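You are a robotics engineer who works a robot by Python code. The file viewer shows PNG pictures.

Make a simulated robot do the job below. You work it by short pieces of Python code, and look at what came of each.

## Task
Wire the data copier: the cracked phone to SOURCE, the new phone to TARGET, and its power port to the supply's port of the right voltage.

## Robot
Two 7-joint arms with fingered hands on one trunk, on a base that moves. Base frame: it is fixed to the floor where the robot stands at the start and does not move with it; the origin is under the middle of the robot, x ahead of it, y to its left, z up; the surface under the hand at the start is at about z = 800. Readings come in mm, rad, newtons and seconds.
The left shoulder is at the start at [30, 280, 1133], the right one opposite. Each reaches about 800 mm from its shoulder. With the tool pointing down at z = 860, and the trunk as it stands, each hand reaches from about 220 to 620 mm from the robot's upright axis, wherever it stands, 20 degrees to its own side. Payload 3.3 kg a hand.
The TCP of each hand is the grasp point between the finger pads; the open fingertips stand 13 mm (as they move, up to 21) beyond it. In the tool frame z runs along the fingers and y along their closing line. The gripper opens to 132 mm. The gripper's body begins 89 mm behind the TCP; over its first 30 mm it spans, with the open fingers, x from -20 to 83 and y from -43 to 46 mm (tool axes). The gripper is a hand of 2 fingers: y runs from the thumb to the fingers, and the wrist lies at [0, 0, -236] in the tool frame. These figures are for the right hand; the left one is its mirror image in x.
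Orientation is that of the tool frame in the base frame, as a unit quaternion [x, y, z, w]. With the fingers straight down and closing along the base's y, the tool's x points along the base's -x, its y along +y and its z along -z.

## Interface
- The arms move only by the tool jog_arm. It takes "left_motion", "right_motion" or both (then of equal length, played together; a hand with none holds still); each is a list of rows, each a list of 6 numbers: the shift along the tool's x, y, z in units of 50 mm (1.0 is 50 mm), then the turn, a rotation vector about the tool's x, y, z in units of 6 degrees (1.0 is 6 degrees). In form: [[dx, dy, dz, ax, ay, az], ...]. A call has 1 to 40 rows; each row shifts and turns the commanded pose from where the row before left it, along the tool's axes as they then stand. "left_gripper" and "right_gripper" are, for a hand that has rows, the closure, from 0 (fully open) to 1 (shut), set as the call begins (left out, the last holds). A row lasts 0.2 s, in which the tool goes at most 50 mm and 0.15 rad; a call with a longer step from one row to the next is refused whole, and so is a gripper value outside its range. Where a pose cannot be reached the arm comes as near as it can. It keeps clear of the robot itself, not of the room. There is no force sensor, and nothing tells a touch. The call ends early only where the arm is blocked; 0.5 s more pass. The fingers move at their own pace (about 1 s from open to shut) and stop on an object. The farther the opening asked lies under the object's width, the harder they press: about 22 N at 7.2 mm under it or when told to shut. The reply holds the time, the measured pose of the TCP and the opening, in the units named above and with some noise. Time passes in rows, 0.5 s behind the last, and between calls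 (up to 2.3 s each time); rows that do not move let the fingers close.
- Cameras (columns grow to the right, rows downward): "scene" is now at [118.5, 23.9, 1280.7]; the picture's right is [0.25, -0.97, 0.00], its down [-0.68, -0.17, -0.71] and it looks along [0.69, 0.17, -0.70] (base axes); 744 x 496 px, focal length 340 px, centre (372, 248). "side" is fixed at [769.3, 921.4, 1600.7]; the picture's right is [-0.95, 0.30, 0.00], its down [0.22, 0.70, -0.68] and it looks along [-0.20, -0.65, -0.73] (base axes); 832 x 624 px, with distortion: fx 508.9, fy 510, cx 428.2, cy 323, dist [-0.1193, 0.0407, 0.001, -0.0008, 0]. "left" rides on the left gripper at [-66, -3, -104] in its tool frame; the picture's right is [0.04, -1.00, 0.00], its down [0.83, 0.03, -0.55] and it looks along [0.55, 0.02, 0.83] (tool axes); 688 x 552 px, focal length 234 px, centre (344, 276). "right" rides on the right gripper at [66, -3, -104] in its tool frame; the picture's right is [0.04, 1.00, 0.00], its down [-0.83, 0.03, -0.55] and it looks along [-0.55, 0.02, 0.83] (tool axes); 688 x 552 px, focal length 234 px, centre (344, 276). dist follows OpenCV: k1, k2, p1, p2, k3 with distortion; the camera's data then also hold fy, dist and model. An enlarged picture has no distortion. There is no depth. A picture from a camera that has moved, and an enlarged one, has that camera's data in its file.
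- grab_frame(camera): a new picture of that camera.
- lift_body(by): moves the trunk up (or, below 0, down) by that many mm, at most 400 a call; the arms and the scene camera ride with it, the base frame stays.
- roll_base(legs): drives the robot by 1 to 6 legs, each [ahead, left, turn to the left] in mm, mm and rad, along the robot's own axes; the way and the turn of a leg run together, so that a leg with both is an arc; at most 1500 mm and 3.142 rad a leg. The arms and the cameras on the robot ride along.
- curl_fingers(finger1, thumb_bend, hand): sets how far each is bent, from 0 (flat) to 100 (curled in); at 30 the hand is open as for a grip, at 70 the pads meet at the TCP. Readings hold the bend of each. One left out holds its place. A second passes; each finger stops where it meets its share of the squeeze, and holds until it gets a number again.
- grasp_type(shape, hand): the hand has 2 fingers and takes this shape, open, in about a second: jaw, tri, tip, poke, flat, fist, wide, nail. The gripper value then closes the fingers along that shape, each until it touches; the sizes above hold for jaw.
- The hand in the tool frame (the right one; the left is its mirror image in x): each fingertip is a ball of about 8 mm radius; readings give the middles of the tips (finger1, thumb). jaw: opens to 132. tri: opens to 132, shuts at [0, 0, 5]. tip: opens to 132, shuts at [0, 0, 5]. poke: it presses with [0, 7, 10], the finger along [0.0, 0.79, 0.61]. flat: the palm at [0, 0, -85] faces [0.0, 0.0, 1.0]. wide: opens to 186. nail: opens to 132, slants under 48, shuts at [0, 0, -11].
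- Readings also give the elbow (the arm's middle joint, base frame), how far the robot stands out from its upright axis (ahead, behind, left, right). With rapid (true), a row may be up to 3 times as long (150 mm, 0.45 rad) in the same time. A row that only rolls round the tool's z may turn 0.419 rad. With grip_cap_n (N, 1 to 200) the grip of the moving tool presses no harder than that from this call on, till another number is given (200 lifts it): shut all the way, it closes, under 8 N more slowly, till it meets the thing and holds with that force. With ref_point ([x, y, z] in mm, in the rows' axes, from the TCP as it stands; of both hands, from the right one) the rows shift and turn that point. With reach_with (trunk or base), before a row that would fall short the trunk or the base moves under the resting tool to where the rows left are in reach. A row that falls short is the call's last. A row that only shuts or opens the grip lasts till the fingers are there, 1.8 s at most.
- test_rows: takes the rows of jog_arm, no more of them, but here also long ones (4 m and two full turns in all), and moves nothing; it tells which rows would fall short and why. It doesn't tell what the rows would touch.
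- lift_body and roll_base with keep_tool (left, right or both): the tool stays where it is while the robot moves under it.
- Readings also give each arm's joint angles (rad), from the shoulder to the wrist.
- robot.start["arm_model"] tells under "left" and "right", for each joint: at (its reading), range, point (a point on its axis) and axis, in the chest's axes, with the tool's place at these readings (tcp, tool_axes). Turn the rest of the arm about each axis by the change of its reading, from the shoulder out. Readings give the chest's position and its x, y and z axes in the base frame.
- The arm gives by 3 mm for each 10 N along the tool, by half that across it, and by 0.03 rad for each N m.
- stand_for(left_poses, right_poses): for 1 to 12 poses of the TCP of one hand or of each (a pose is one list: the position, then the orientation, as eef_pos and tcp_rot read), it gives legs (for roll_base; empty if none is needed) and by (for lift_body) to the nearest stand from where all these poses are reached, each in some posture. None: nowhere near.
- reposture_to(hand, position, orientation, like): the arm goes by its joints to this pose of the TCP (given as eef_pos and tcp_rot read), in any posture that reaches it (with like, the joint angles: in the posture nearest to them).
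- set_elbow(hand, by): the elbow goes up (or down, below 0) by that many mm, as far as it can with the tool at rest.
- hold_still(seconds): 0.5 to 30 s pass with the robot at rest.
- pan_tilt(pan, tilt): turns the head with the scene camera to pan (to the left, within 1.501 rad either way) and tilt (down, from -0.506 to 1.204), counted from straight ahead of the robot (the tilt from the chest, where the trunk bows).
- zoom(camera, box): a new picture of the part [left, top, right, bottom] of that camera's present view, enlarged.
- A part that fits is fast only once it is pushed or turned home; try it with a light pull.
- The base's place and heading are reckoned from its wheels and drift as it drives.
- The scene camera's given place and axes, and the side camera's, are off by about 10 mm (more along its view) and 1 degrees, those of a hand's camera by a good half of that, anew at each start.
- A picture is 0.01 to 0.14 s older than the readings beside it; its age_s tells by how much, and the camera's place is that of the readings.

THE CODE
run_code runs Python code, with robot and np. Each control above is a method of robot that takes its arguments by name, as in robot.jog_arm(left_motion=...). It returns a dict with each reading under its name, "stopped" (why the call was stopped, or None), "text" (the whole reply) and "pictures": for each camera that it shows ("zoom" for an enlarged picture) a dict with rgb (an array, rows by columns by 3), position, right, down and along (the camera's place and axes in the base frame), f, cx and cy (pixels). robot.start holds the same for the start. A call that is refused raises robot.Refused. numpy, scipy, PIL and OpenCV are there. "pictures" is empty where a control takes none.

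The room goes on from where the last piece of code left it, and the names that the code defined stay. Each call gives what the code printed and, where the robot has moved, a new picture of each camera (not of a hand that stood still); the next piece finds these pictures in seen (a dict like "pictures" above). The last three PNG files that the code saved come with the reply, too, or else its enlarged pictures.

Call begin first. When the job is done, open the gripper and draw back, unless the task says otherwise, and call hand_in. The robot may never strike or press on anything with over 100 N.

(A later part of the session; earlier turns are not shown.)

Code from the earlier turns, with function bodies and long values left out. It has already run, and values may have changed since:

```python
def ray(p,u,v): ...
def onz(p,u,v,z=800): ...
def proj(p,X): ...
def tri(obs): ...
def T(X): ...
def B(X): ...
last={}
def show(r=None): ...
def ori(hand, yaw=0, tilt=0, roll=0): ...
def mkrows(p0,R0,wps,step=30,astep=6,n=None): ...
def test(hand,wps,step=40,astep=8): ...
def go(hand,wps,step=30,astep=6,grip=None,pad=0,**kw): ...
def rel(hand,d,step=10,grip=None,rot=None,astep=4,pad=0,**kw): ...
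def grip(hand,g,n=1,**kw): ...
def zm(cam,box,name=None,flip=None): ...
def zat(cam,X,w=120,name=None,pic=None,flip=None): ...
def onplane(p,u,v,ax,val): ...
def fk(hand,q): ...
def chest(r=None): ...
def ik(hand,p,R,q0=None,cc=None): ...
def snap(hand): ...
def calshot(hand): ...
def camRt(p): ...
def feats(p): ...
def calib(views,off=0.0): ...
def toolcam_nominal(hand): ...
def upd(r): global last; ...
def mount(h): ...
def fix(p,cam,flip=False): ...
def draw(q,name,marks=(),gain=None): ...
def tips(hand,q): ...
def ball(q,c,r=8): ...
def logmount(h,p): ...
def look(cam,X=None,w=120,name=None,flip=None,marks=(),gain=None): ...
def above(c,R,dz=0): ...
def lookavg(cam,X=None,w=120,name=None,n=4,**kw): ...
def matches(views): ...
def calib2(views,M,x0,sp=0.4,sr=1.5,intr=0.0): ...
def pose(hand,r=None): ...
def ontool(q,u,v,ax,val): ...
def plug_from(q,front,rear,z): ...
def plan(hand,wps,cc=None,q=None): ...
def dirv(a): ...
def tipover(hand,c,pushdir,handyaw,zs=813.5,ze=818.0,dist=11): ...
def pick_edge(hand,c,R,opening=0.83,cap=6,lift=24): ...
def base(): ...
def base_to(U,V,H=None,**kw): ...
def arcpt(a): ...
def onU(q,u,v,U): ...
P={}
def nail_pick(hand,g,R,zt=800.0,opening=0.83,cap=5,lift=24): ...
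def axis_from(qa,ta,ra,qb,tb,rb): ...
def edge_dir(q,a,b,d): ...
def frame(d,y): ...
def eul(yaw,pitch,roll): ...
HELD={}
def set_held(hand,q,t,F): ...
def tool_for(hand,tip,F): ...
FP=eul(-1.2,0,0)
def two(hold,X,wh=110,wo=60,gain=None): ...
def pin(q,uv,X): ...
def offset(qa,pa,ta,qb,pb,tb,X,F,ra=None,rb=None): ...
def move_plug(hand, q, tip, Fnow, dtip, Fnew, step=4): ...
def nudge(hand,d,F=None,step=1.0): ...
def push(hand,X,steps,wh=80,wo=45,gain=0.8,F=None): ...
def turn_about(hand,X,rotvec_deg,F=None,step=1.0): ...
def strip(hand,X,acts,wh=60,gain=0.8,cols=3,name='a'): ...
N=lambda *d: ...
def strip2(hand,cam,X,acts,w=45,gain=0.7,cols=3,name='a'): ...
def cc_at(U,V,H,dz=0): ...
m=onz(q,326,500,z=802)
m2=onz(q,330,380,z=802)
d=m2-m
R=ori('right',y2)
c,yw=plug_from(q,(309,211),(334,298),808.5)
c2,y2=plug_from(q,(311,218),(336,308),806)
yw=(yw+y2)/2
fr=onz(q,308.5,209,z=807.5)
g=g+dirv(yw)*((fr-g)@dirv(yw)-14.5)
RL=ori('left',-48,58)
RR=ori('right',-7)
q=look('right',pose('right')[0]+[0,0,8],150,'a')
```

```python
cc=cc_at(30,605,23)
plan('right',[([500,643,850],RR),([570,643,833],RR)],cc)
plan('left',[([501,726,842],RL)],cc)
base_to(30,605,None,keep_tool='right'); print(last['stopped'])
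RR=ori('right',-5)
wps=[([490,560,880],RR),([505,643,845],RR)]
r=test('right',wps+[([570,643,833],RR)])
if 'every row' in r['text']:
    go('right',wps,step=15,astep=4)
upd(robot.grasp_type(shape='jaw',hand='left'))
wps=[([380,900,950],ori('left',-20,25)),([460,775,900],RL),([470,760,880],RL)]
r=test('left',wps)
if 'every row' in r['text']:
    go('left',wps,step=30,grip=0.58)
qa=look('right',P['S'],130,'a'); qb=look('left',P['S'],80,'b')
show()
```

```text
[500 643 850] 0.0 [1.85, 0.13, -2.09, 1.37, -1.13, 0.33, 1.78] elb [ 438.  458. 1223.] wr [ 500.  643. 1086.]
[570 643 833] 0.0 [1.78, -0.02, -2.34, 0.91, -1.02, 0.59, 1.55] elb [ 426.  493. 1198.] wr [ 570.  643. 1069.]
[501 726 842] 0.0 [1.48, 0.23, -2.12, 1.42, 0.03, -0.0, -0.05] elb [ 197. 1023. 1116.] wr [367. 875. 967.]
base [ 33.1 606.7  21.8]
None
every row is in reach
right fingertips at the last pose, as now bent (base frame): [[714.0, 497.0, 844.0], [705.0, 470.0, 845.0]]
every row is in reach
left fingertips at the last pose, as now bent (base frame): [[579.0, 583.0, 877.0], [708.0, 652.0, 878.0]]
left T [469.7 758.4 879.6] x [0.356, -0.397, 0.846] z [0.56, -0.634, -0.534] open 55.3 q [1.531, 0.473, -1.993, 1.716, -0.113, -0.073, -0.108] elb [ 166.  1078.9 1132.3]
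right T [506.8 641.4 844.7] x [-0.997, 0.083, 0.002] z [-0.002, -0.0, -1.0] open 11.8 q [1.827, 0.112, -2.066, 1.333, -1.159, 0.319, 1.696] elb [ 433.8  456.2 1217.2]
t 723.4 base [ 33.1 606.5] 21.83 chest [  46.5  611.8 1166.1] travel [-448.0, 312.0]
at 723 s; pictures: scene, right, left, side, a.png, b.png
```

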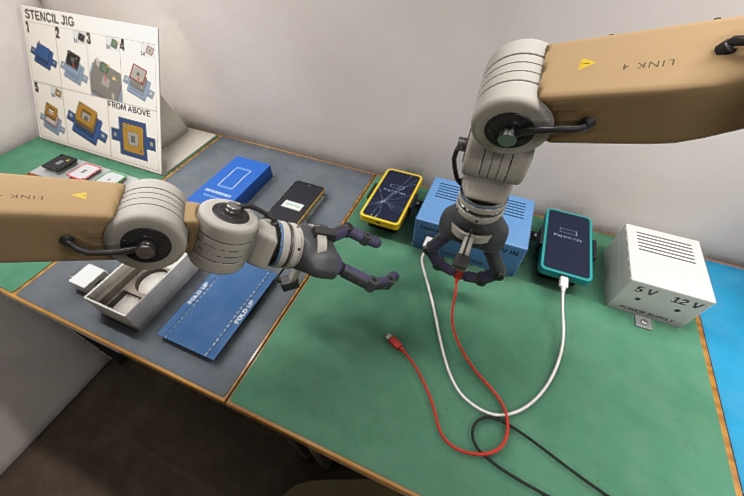

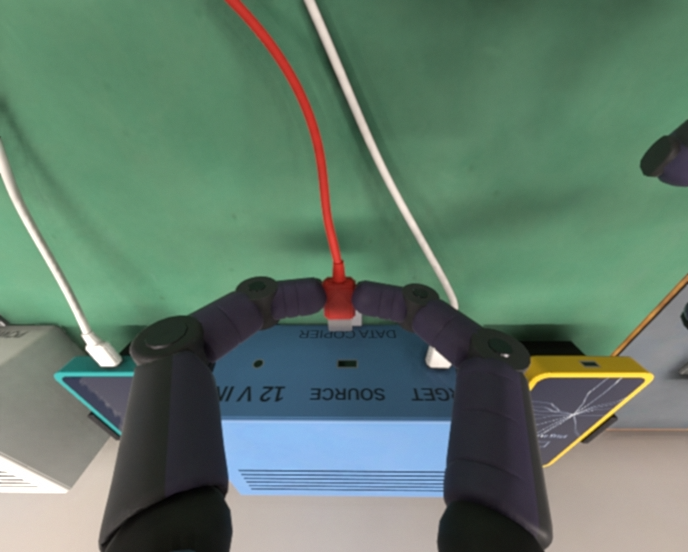

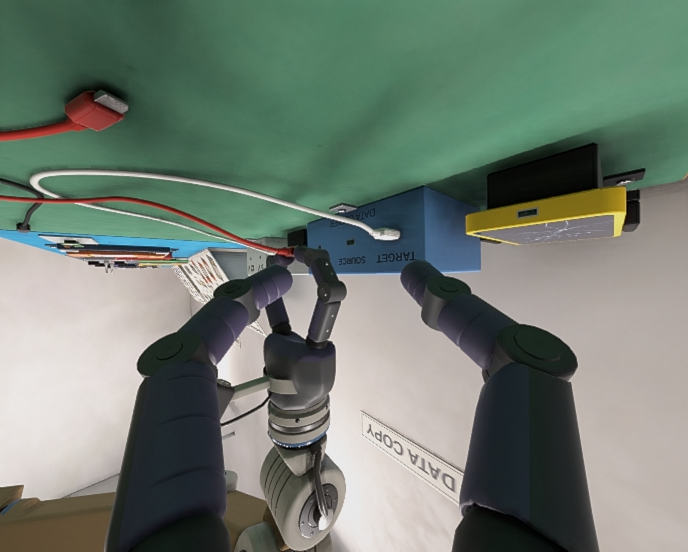

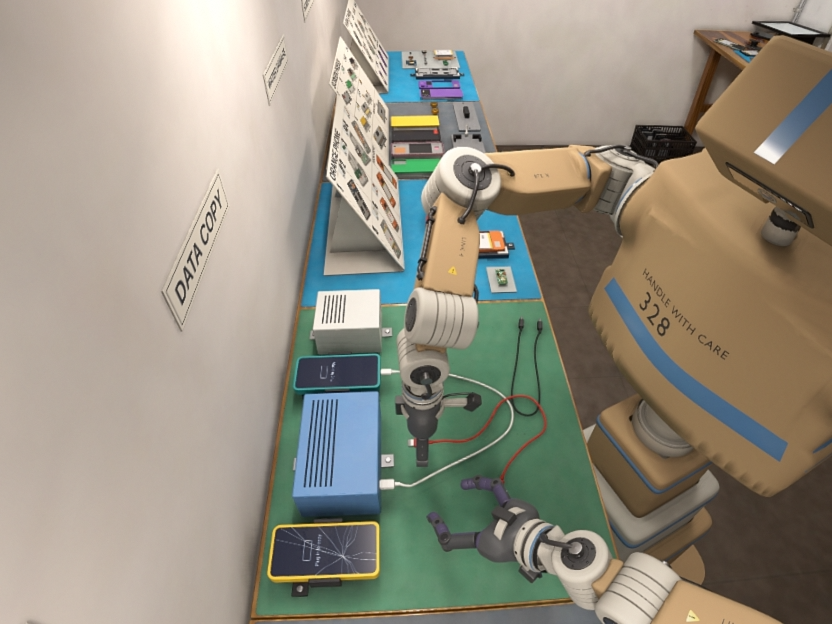

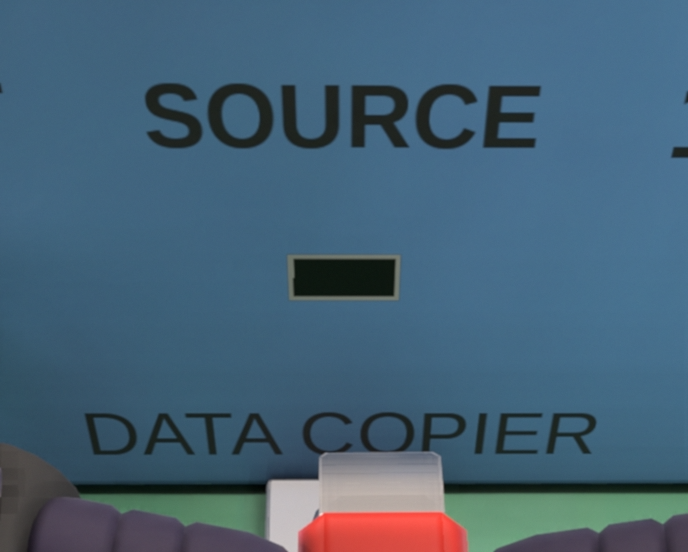

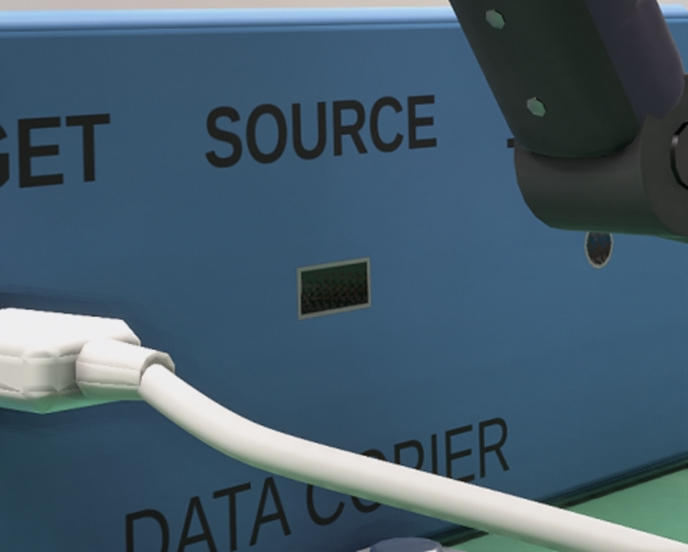

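```python
PS,e=tri([(qa,344,277),(qb,334,288.5)]); print(PS,e)
HELD['right']=(np.array([-24.5,0.5,-8.0]),None)
Rr0=ori('right',-4.5,2.5)
tgt=PS-FP@[9,0,0]-Rr0@HELD['right'][0]; print(tgt)
go('right',[(tgt+[-20,0,3],Rr0),(tgt,Rr0)],step=10)
RL=ori('left',-44,58)
go('left',[([472,748,850],RL),([472,748,836],RL)],step=12)
qa,qb=two('right',PS+[-22,0,0],160,75)
show()
```

```text
[578.1 643.  839.4] [0.1 0.1]
[545.  644.6 830.3]
tip by readings [568.39, 642.91, 840.09]
left T [471.1 746.7 837.4] x [0.373, -0.365, 0.853] z [0.615, -0.591, -0.522] open 55.3 q [1.395, 0.417, -2.002, 1.667, -0.023, -0.199, -0.171] elb [ 173.1 1064.  1096.5]
right T [543.8 644.5 832.6] x [-0.996, 0.082, -0.045] z [0.045, -0.004, -0.999] open 11.5 q [1.785, 0.052, -2.14, 1.129, -1.126, 0.347, 1.578] elb [ 430.6  474.  1204.9]
t 727.0 base [ 33.1 606.5] 21.83 chest [  46.6  611.7 1166.1] travel [-448.0, 312.0]
at 727 s; pictures: scene, right, left, side, a.png, b.png
```

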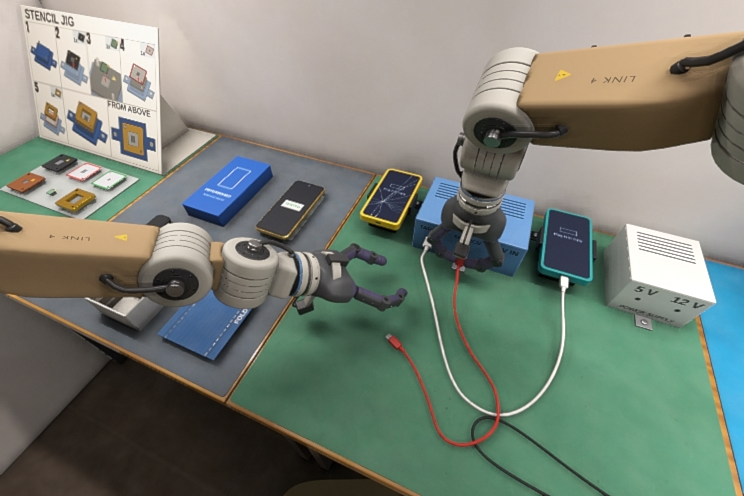

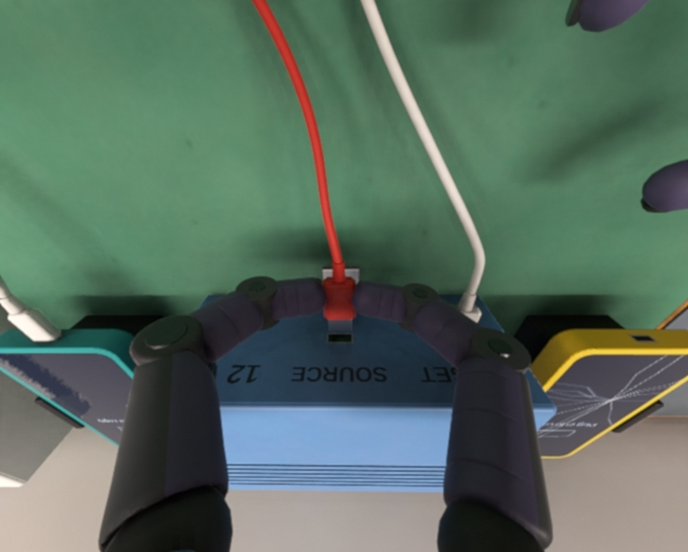

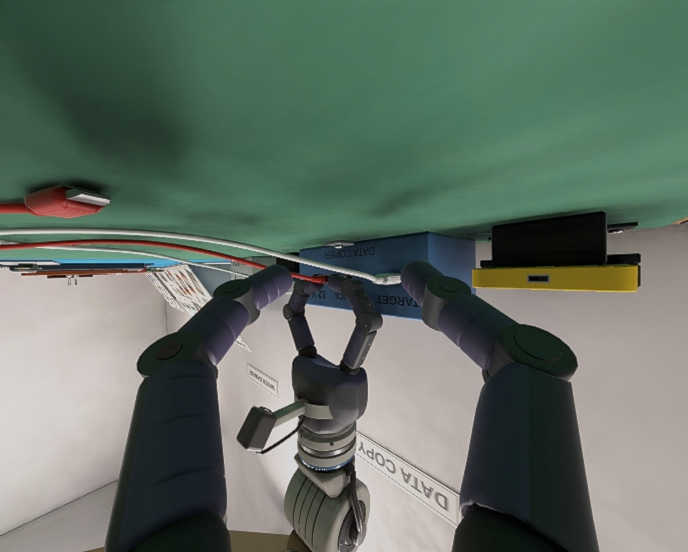

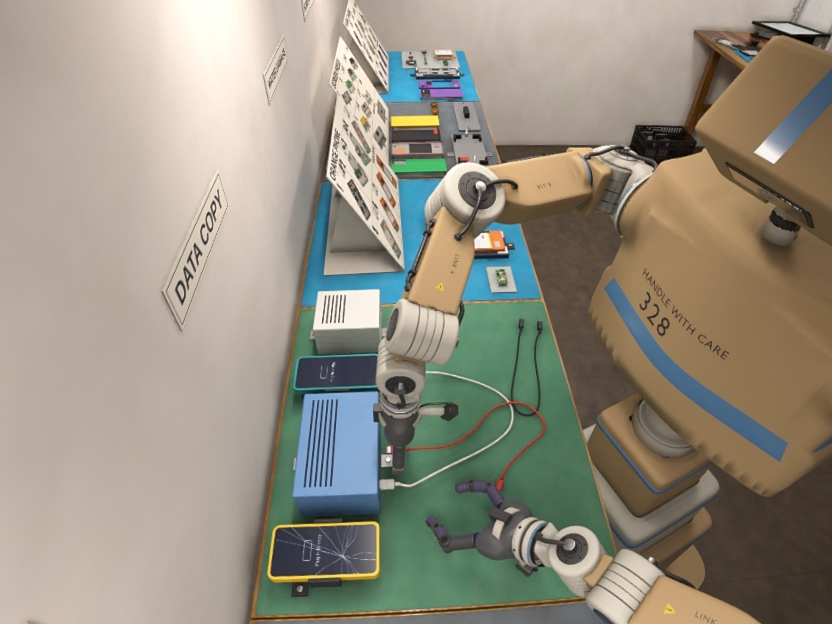

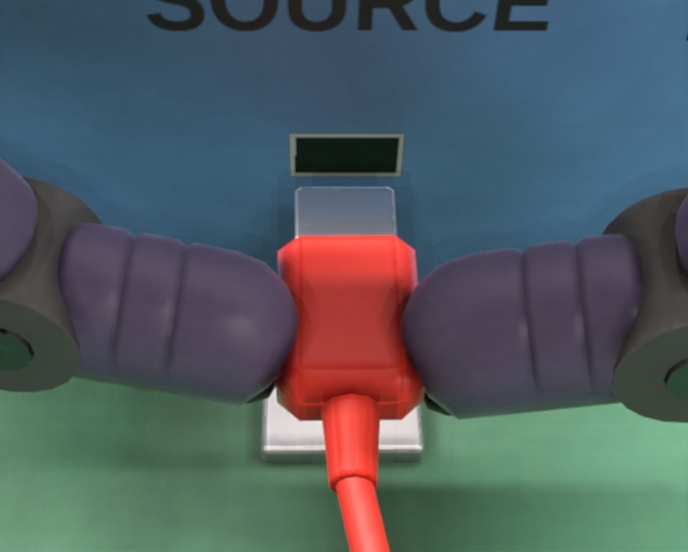

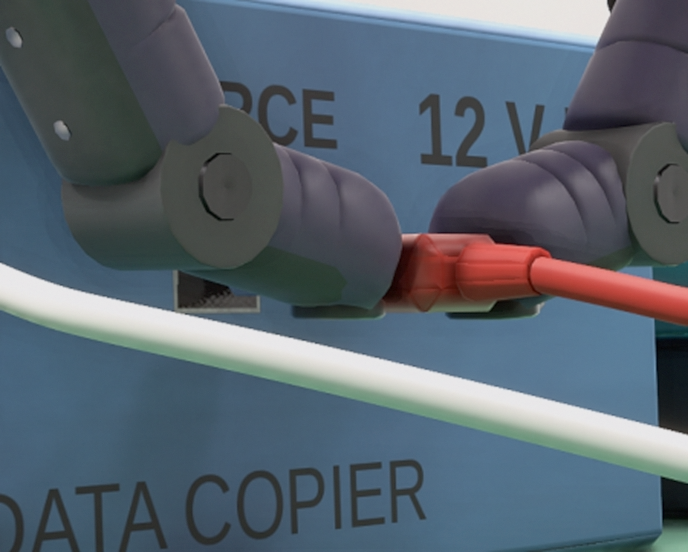

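```python
def tip_by_len(qa,pa,qb,pb,X,rea,reb,tipa,L):
    a=pin(qa,pa,X); b=pin(qb,pb,X)
    re,e=tri([(a,*rea),(b,*reb)])
    o,d=ray(a,*tipa); v=o-re; bb=v@d; disc=bb*bb-(v@v-L*L); t=-bb+np.sqrt(disc); tip=o+t*d
    dd=(tip-re)/L
    print('rear',np.round(FP.T@(re-X),2).tolist(),'res',np.round(e,2),'tip',np.round(FP.T@(tip-X),2).tolist(),'yaw',round(np.degrees(np.arctan2(dd[1],dd[0])),1),'pitch',round(np.degrees(np.arcsin(dd[2])),1))
    return tip,dd,a,b
tip,dd,a,b=tip_by_len(qa,(346.5,155),qb,(217,283),PS,(353,485),(540,273),(346,189),42.25)
y=edge_dir(a,(300,236),(397,236),dd); print('roll',np.degrees(np.arcsin(y[2])))
y=edge_dir(a,(290,134),(404,135),FP[:,0]); print('port roll',np.degrees(np.arcsin(y[2])))
qb=look('left',PS+[-4,0,0],40,'b',gain=0.7)
```

```text
rear [-50.1, 0.59, -1.66] res [0. 0.] tip [-7.95, 0.3, 1.15] yaw -1.6 pitch 3.8
roll -0.30238279031771736
port roll 0.556503470252202
at 727 s; pictures: b.png
```

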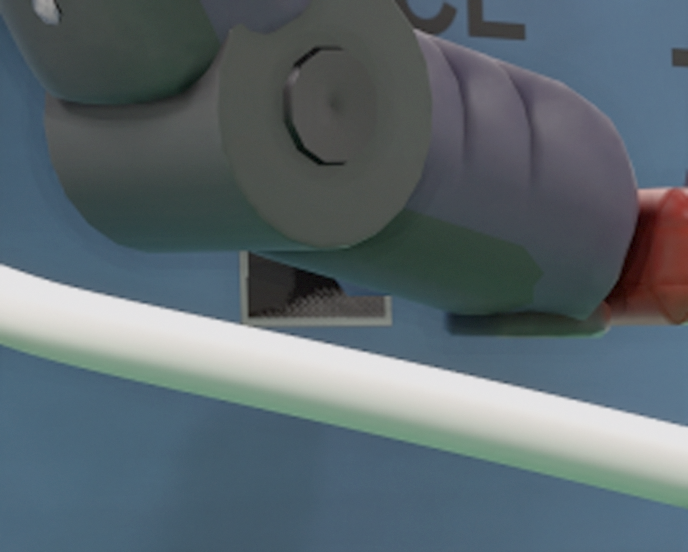

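```python
turn_about('right',tip,[0,1.2,0.3])
grip('right',1.0,n=3,grip_cap_n=19)
nudge('right',[5.5,-0.3,-0.5])
qa=look('right',PS+[-4,0,0],90,'a',gain=0.8); qb=look('left',PS+[-4,0,0],40,'b',gain=0.7); print(last['right_opening'])
```

```text
9.9
at 730 s; pictures: scene, right, side, a.png, b.png
```

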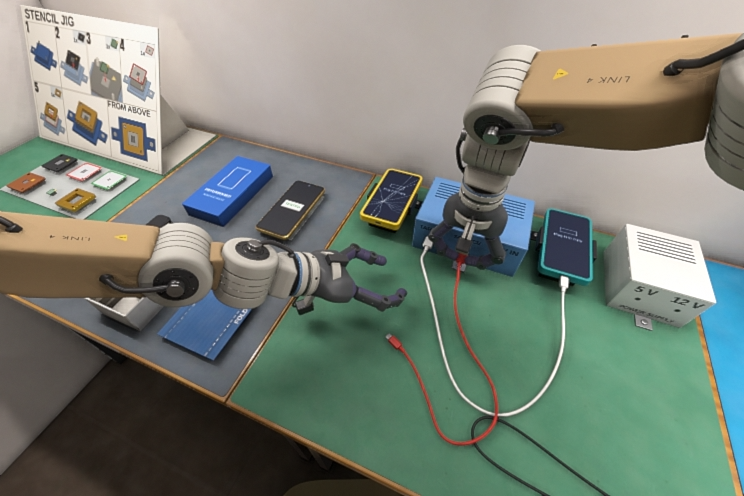

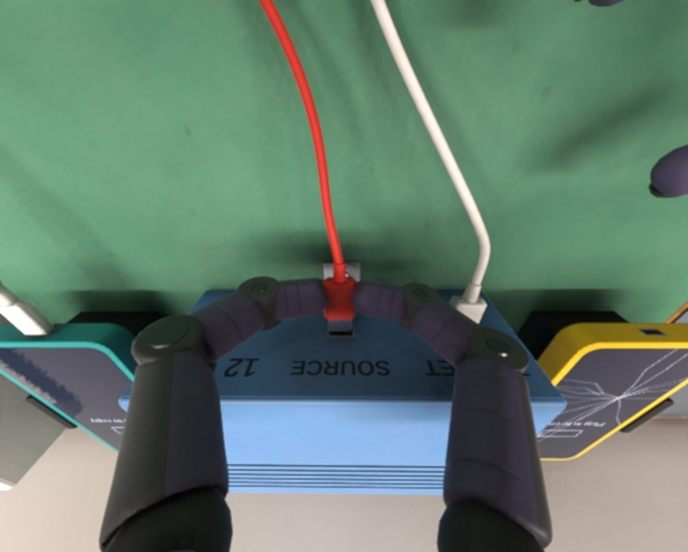

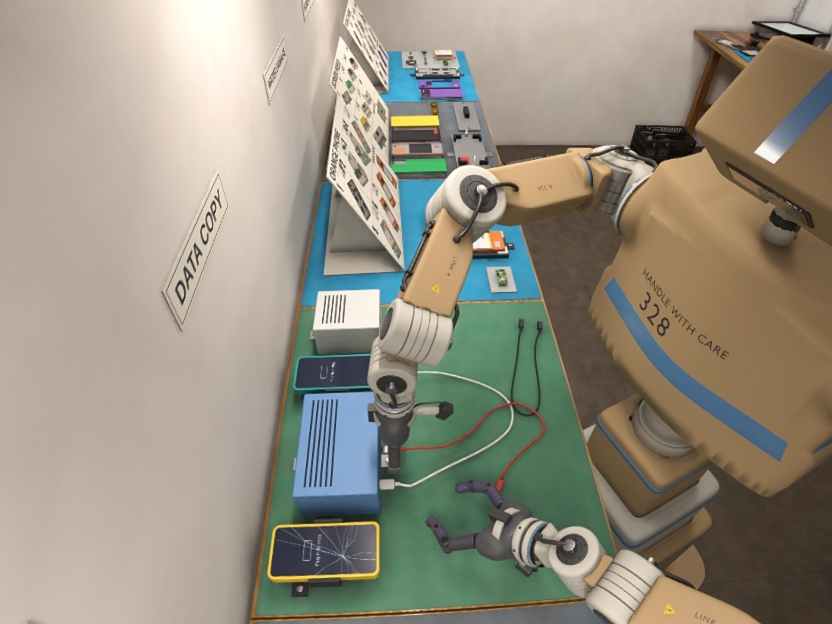

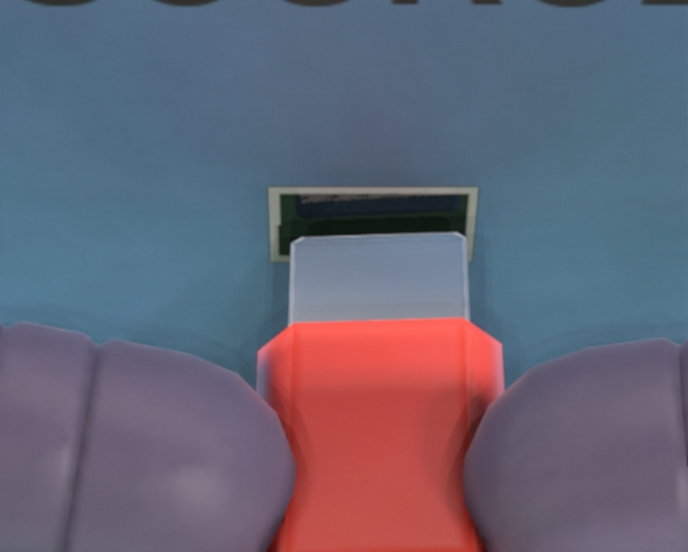

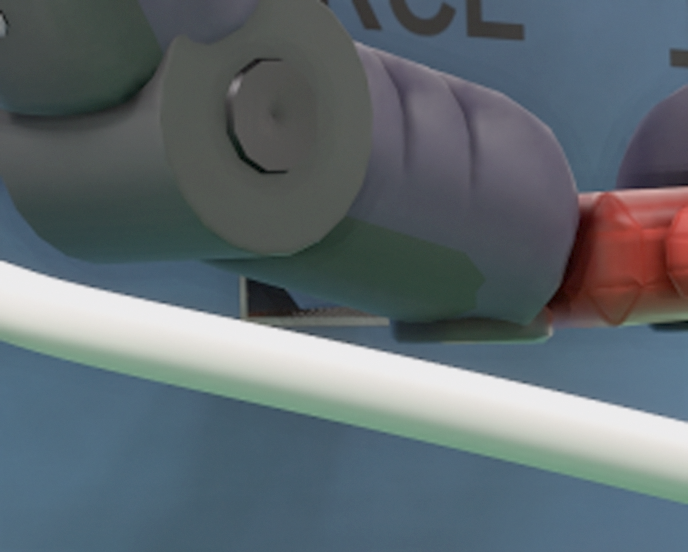

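```python
a,b=push('right',PS,[[2.5,0.2,0],[2.5,0,0],[2.5,0,0]],wh=100,wo=50)
```

```text
[2.5, 0.2, 0] [553.  644.6 831.3] 10.0
[2.5, 0, 0] [554.8 644.9 832.3] 10.2
[2.5, 0, 0] [555.8 644.8 830.6] 10.2
at 733 s; pictures: scene, right, side, a.png
```

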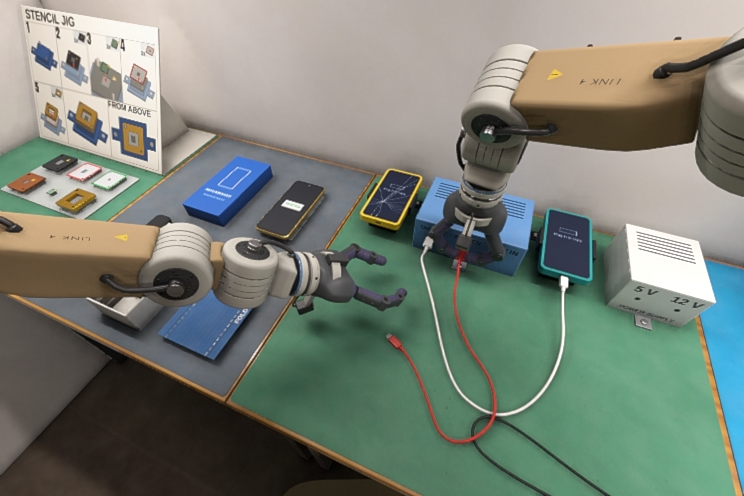

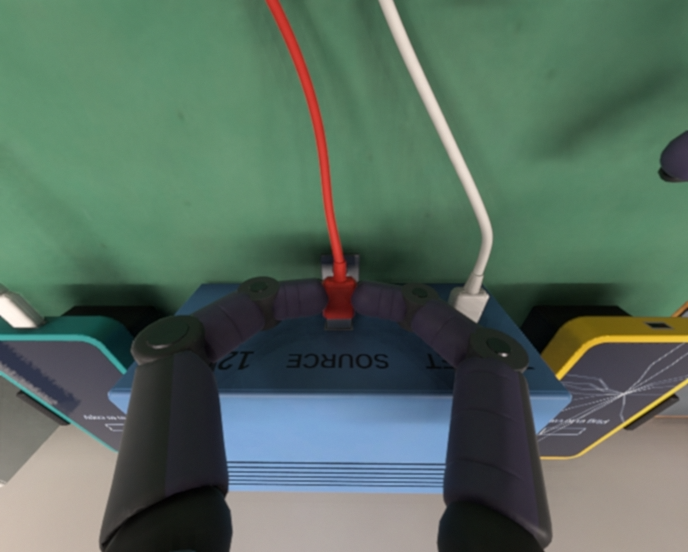

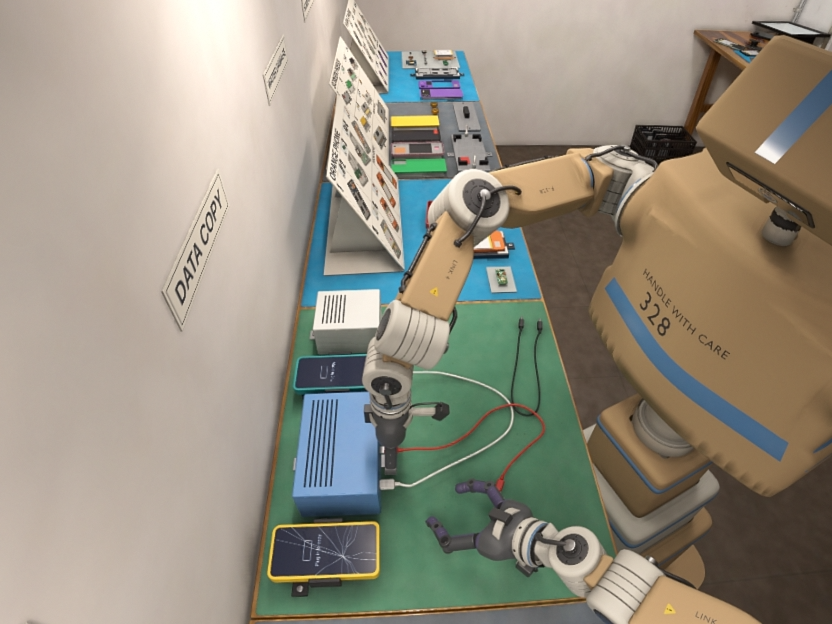

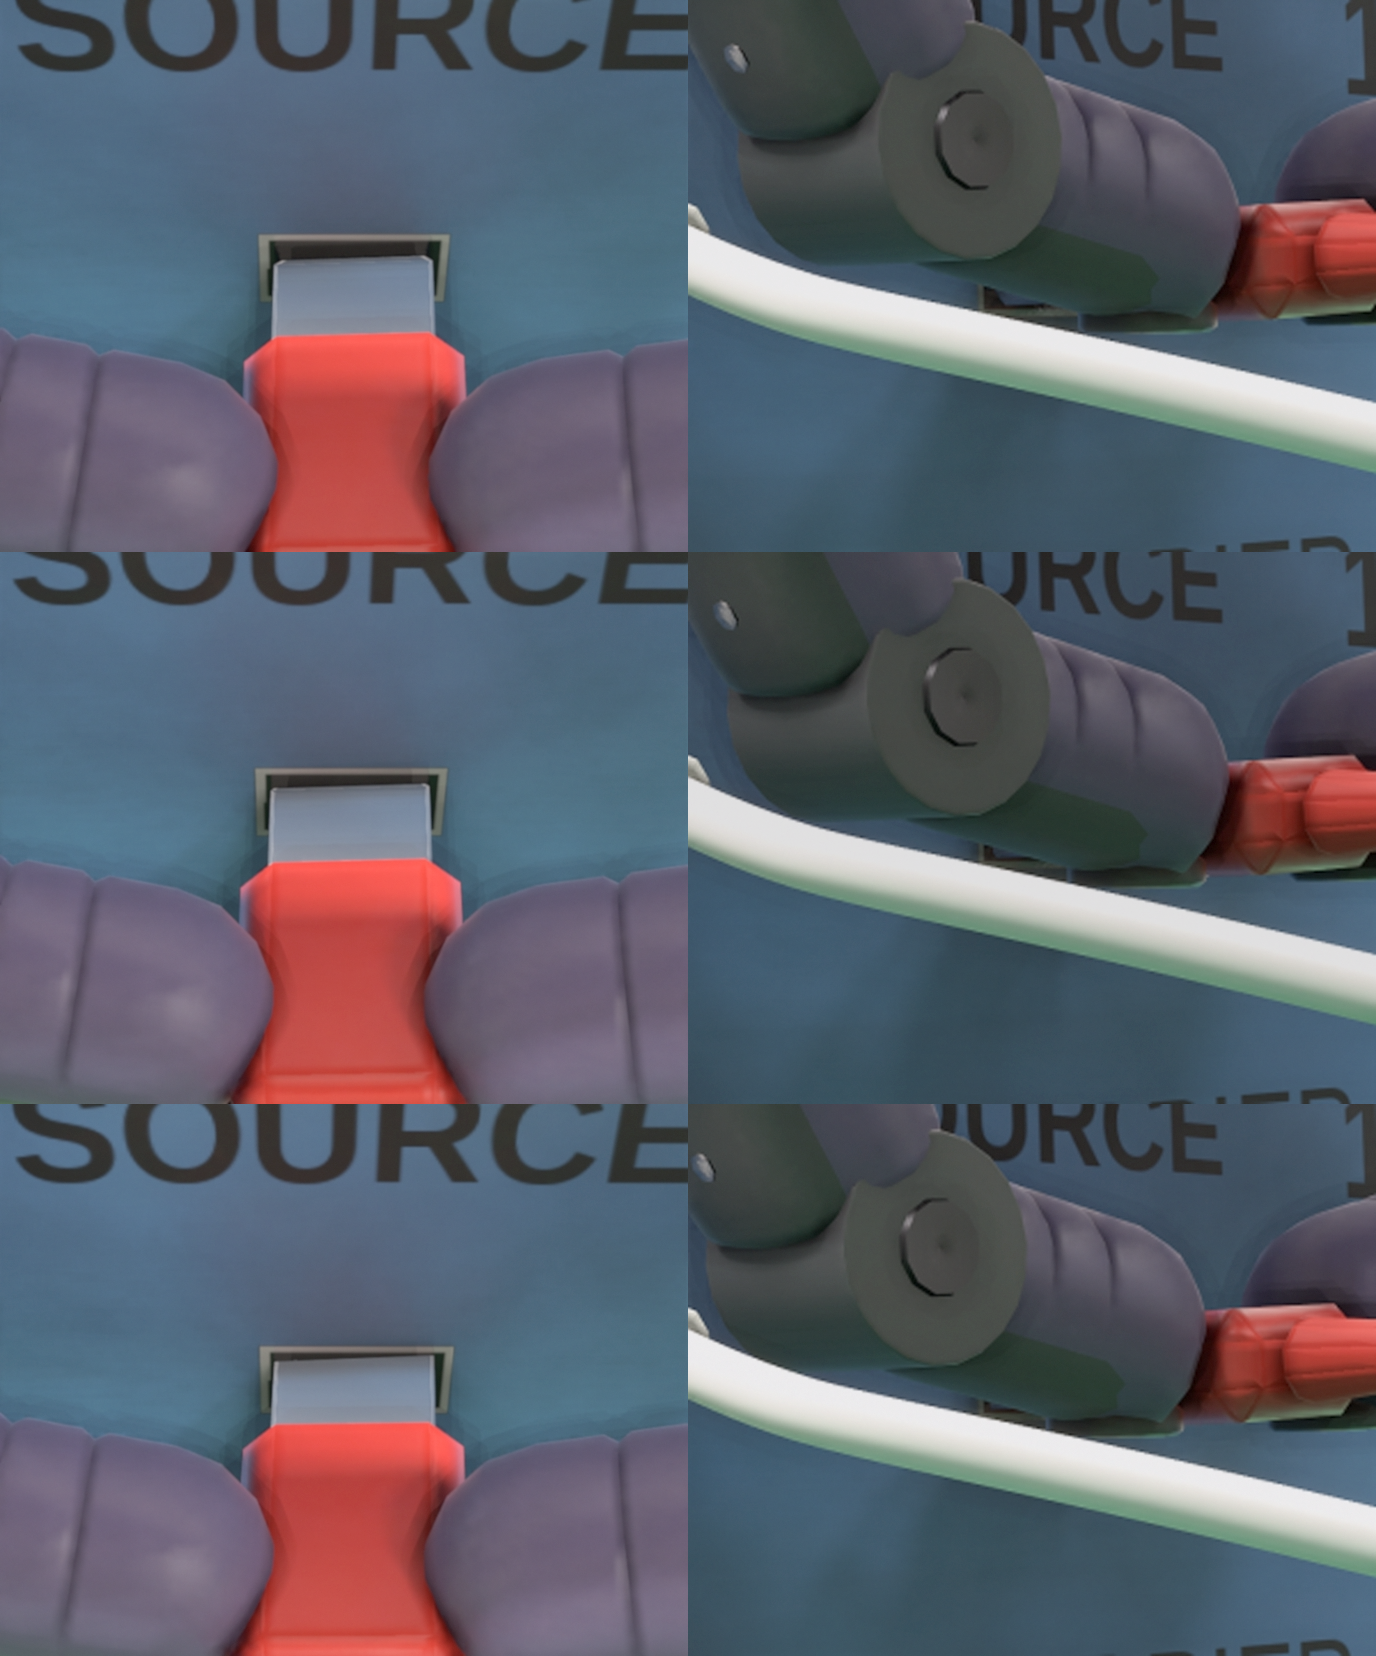

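```python
turn_about('right',PS,[2.5,0,0])
a,b=push('right',PS,[[2.5,0,0],[2.5,0,0],[2.5,0,0]],wh=100,wo=50)
```

```text
[2.5, 0, 0] [557.1 645.6 831.6] 10.2
[2.5, 0, 0] [559.1 644.5 831.2] 10.2
[2.5, 0, 0] [561.1 644.4 831.7] 10.2
at 737 s; pictures: scene, right, side, a.png
```

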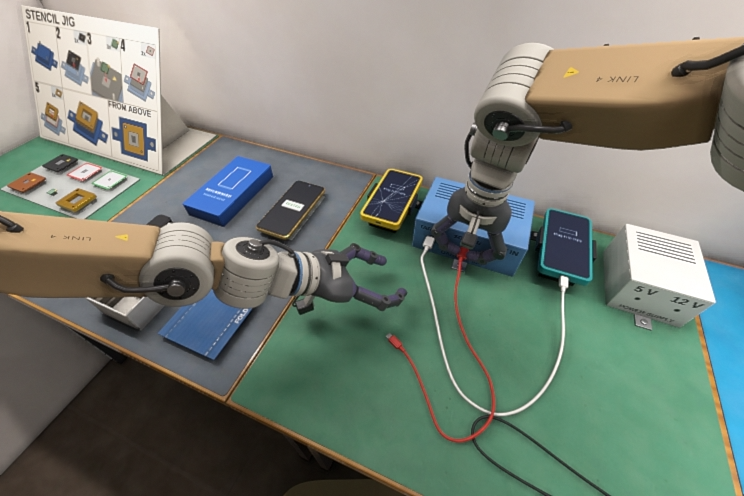

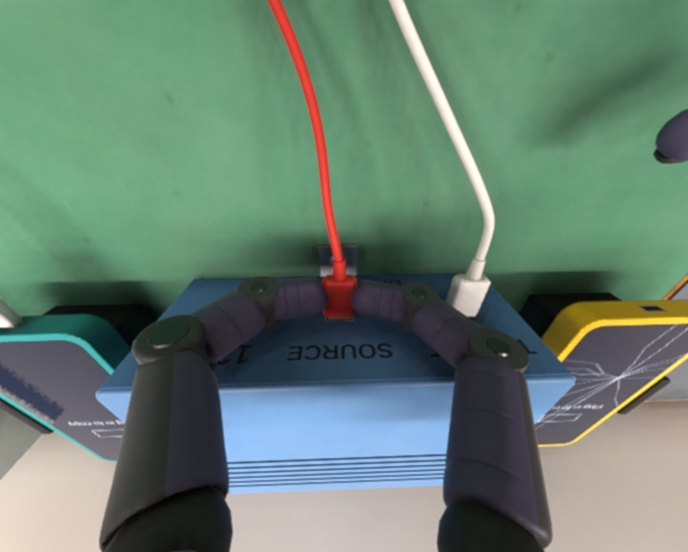

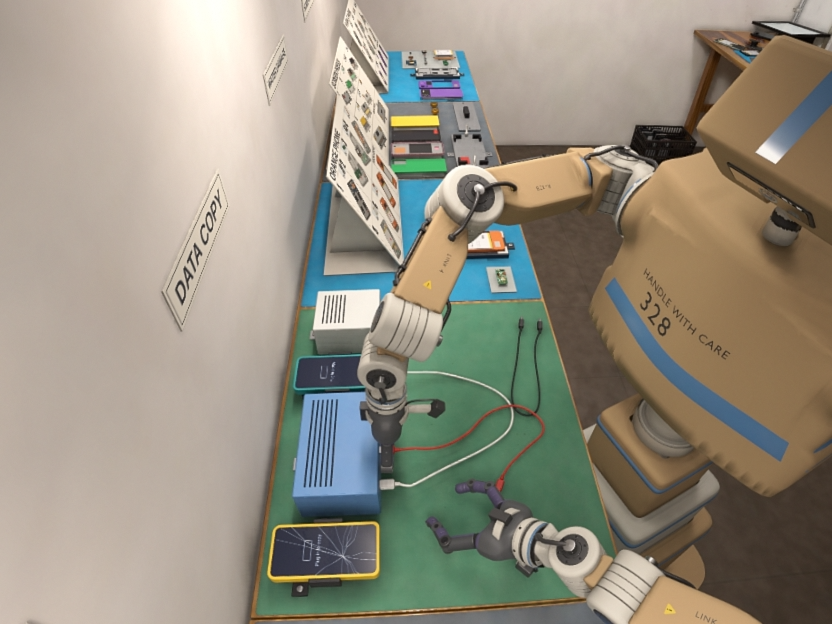

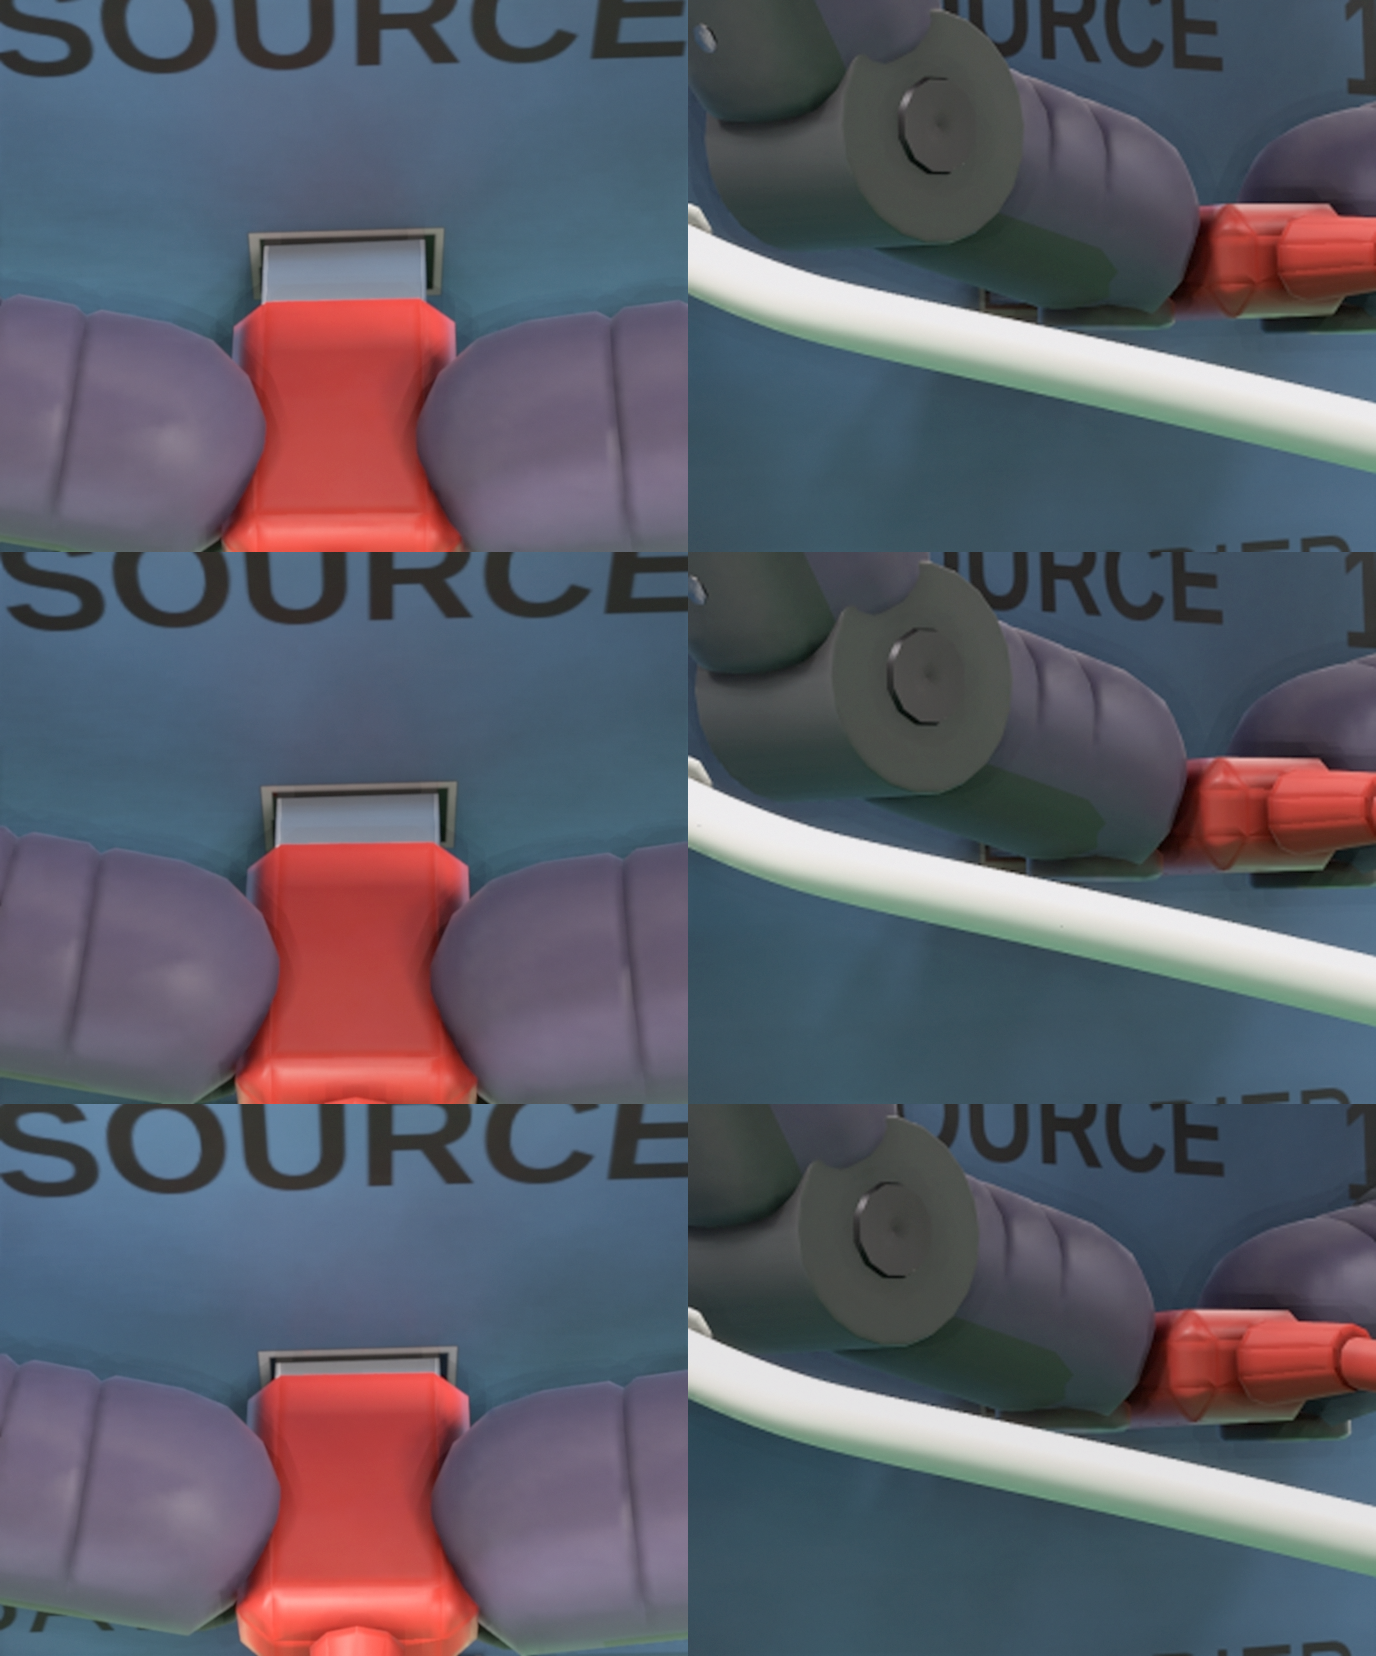

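```python
a,b=push('right',PS,[[2.2,0,0],[1.5,0,0],[1.3,0,0]],wh=100,wo=50)
```

```text
[2.2, 0, 0] [562.9 643.7 831.8] 10.2
[1.5, 0, 0] [563.1 643.8 831.8] 10.2
[1.3, 0, 0] [563.6 644.9 831.4] 10.1
at 739 s; pictures: scene, side, a.png
```

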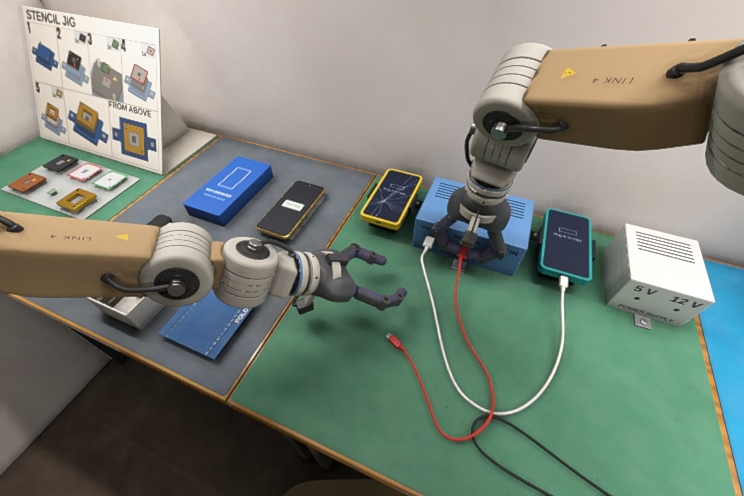

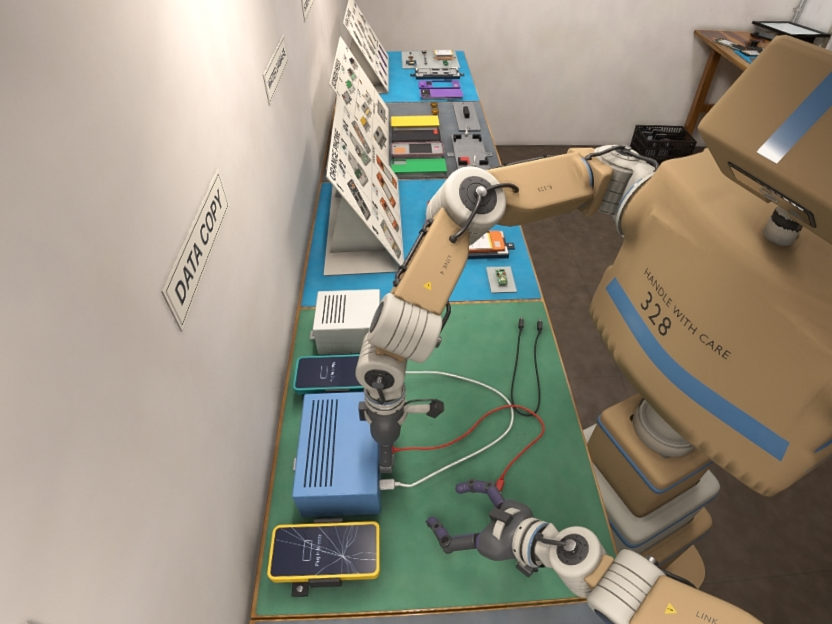

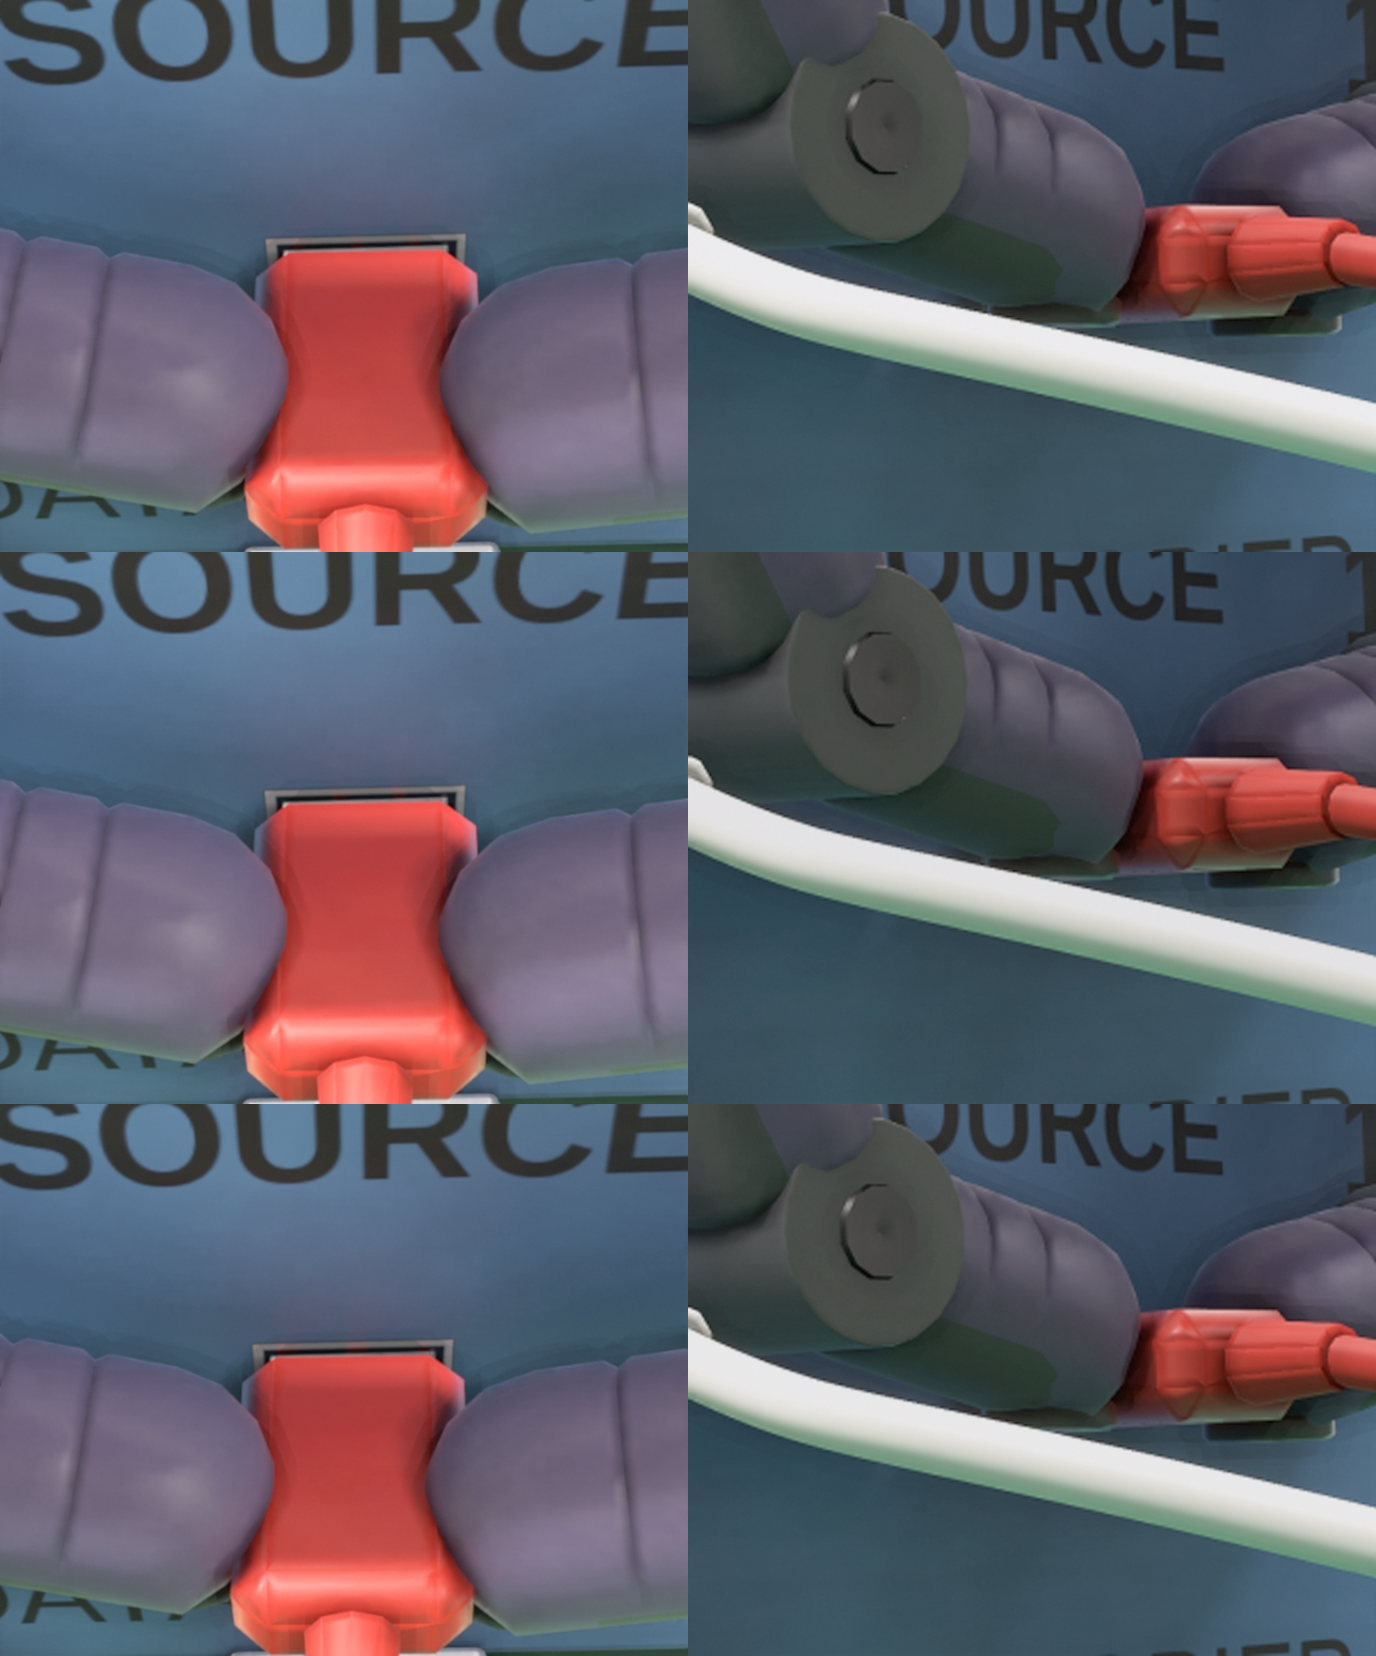

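```python
nudge('right',[-5,0,0],step=1); a2=look('right',PS,100); print(a2['toolp'])
grip('right',0.82,n=5); print(last['right_opening'])
nudge('right',[-6,0,0],step=3)
rel('right',[0,0,30],step=8)
go('left',[([472,748,865],RL)],step=12)
b=look('left',PS+[-8,0,0],45,'b',gain=0.9)
Rt=ori('right',-1.2,-25)
wps=[([555,645,905],ori('right',-1.2,0)),([565,660,910],Rt)]
r=test('right',wps)
```

```text
[562.6 643.8 832.7]
23.3
right hand would fall short: row 4, 5, 6 (row 4: joint 3 at its end (1 is at the shoulder); short by 3.0 mm and 0.07 rad; no clear posture reaches the last pose from here; it does with the base 100.0 mm ahead and 0.0 to the left; it does with the tool turned by [0.454, -0.122, -0.227] rad about the base axes; with reach_with the robot looks for a place from which the rows are in reach)
right fingertips at the last pose, as now bent (base frame): [[719.0, 521.0, 920.0], [709.0, 482.0, 921.0]]
at 745 s; pictures: scene, right, left, side, b.png
```

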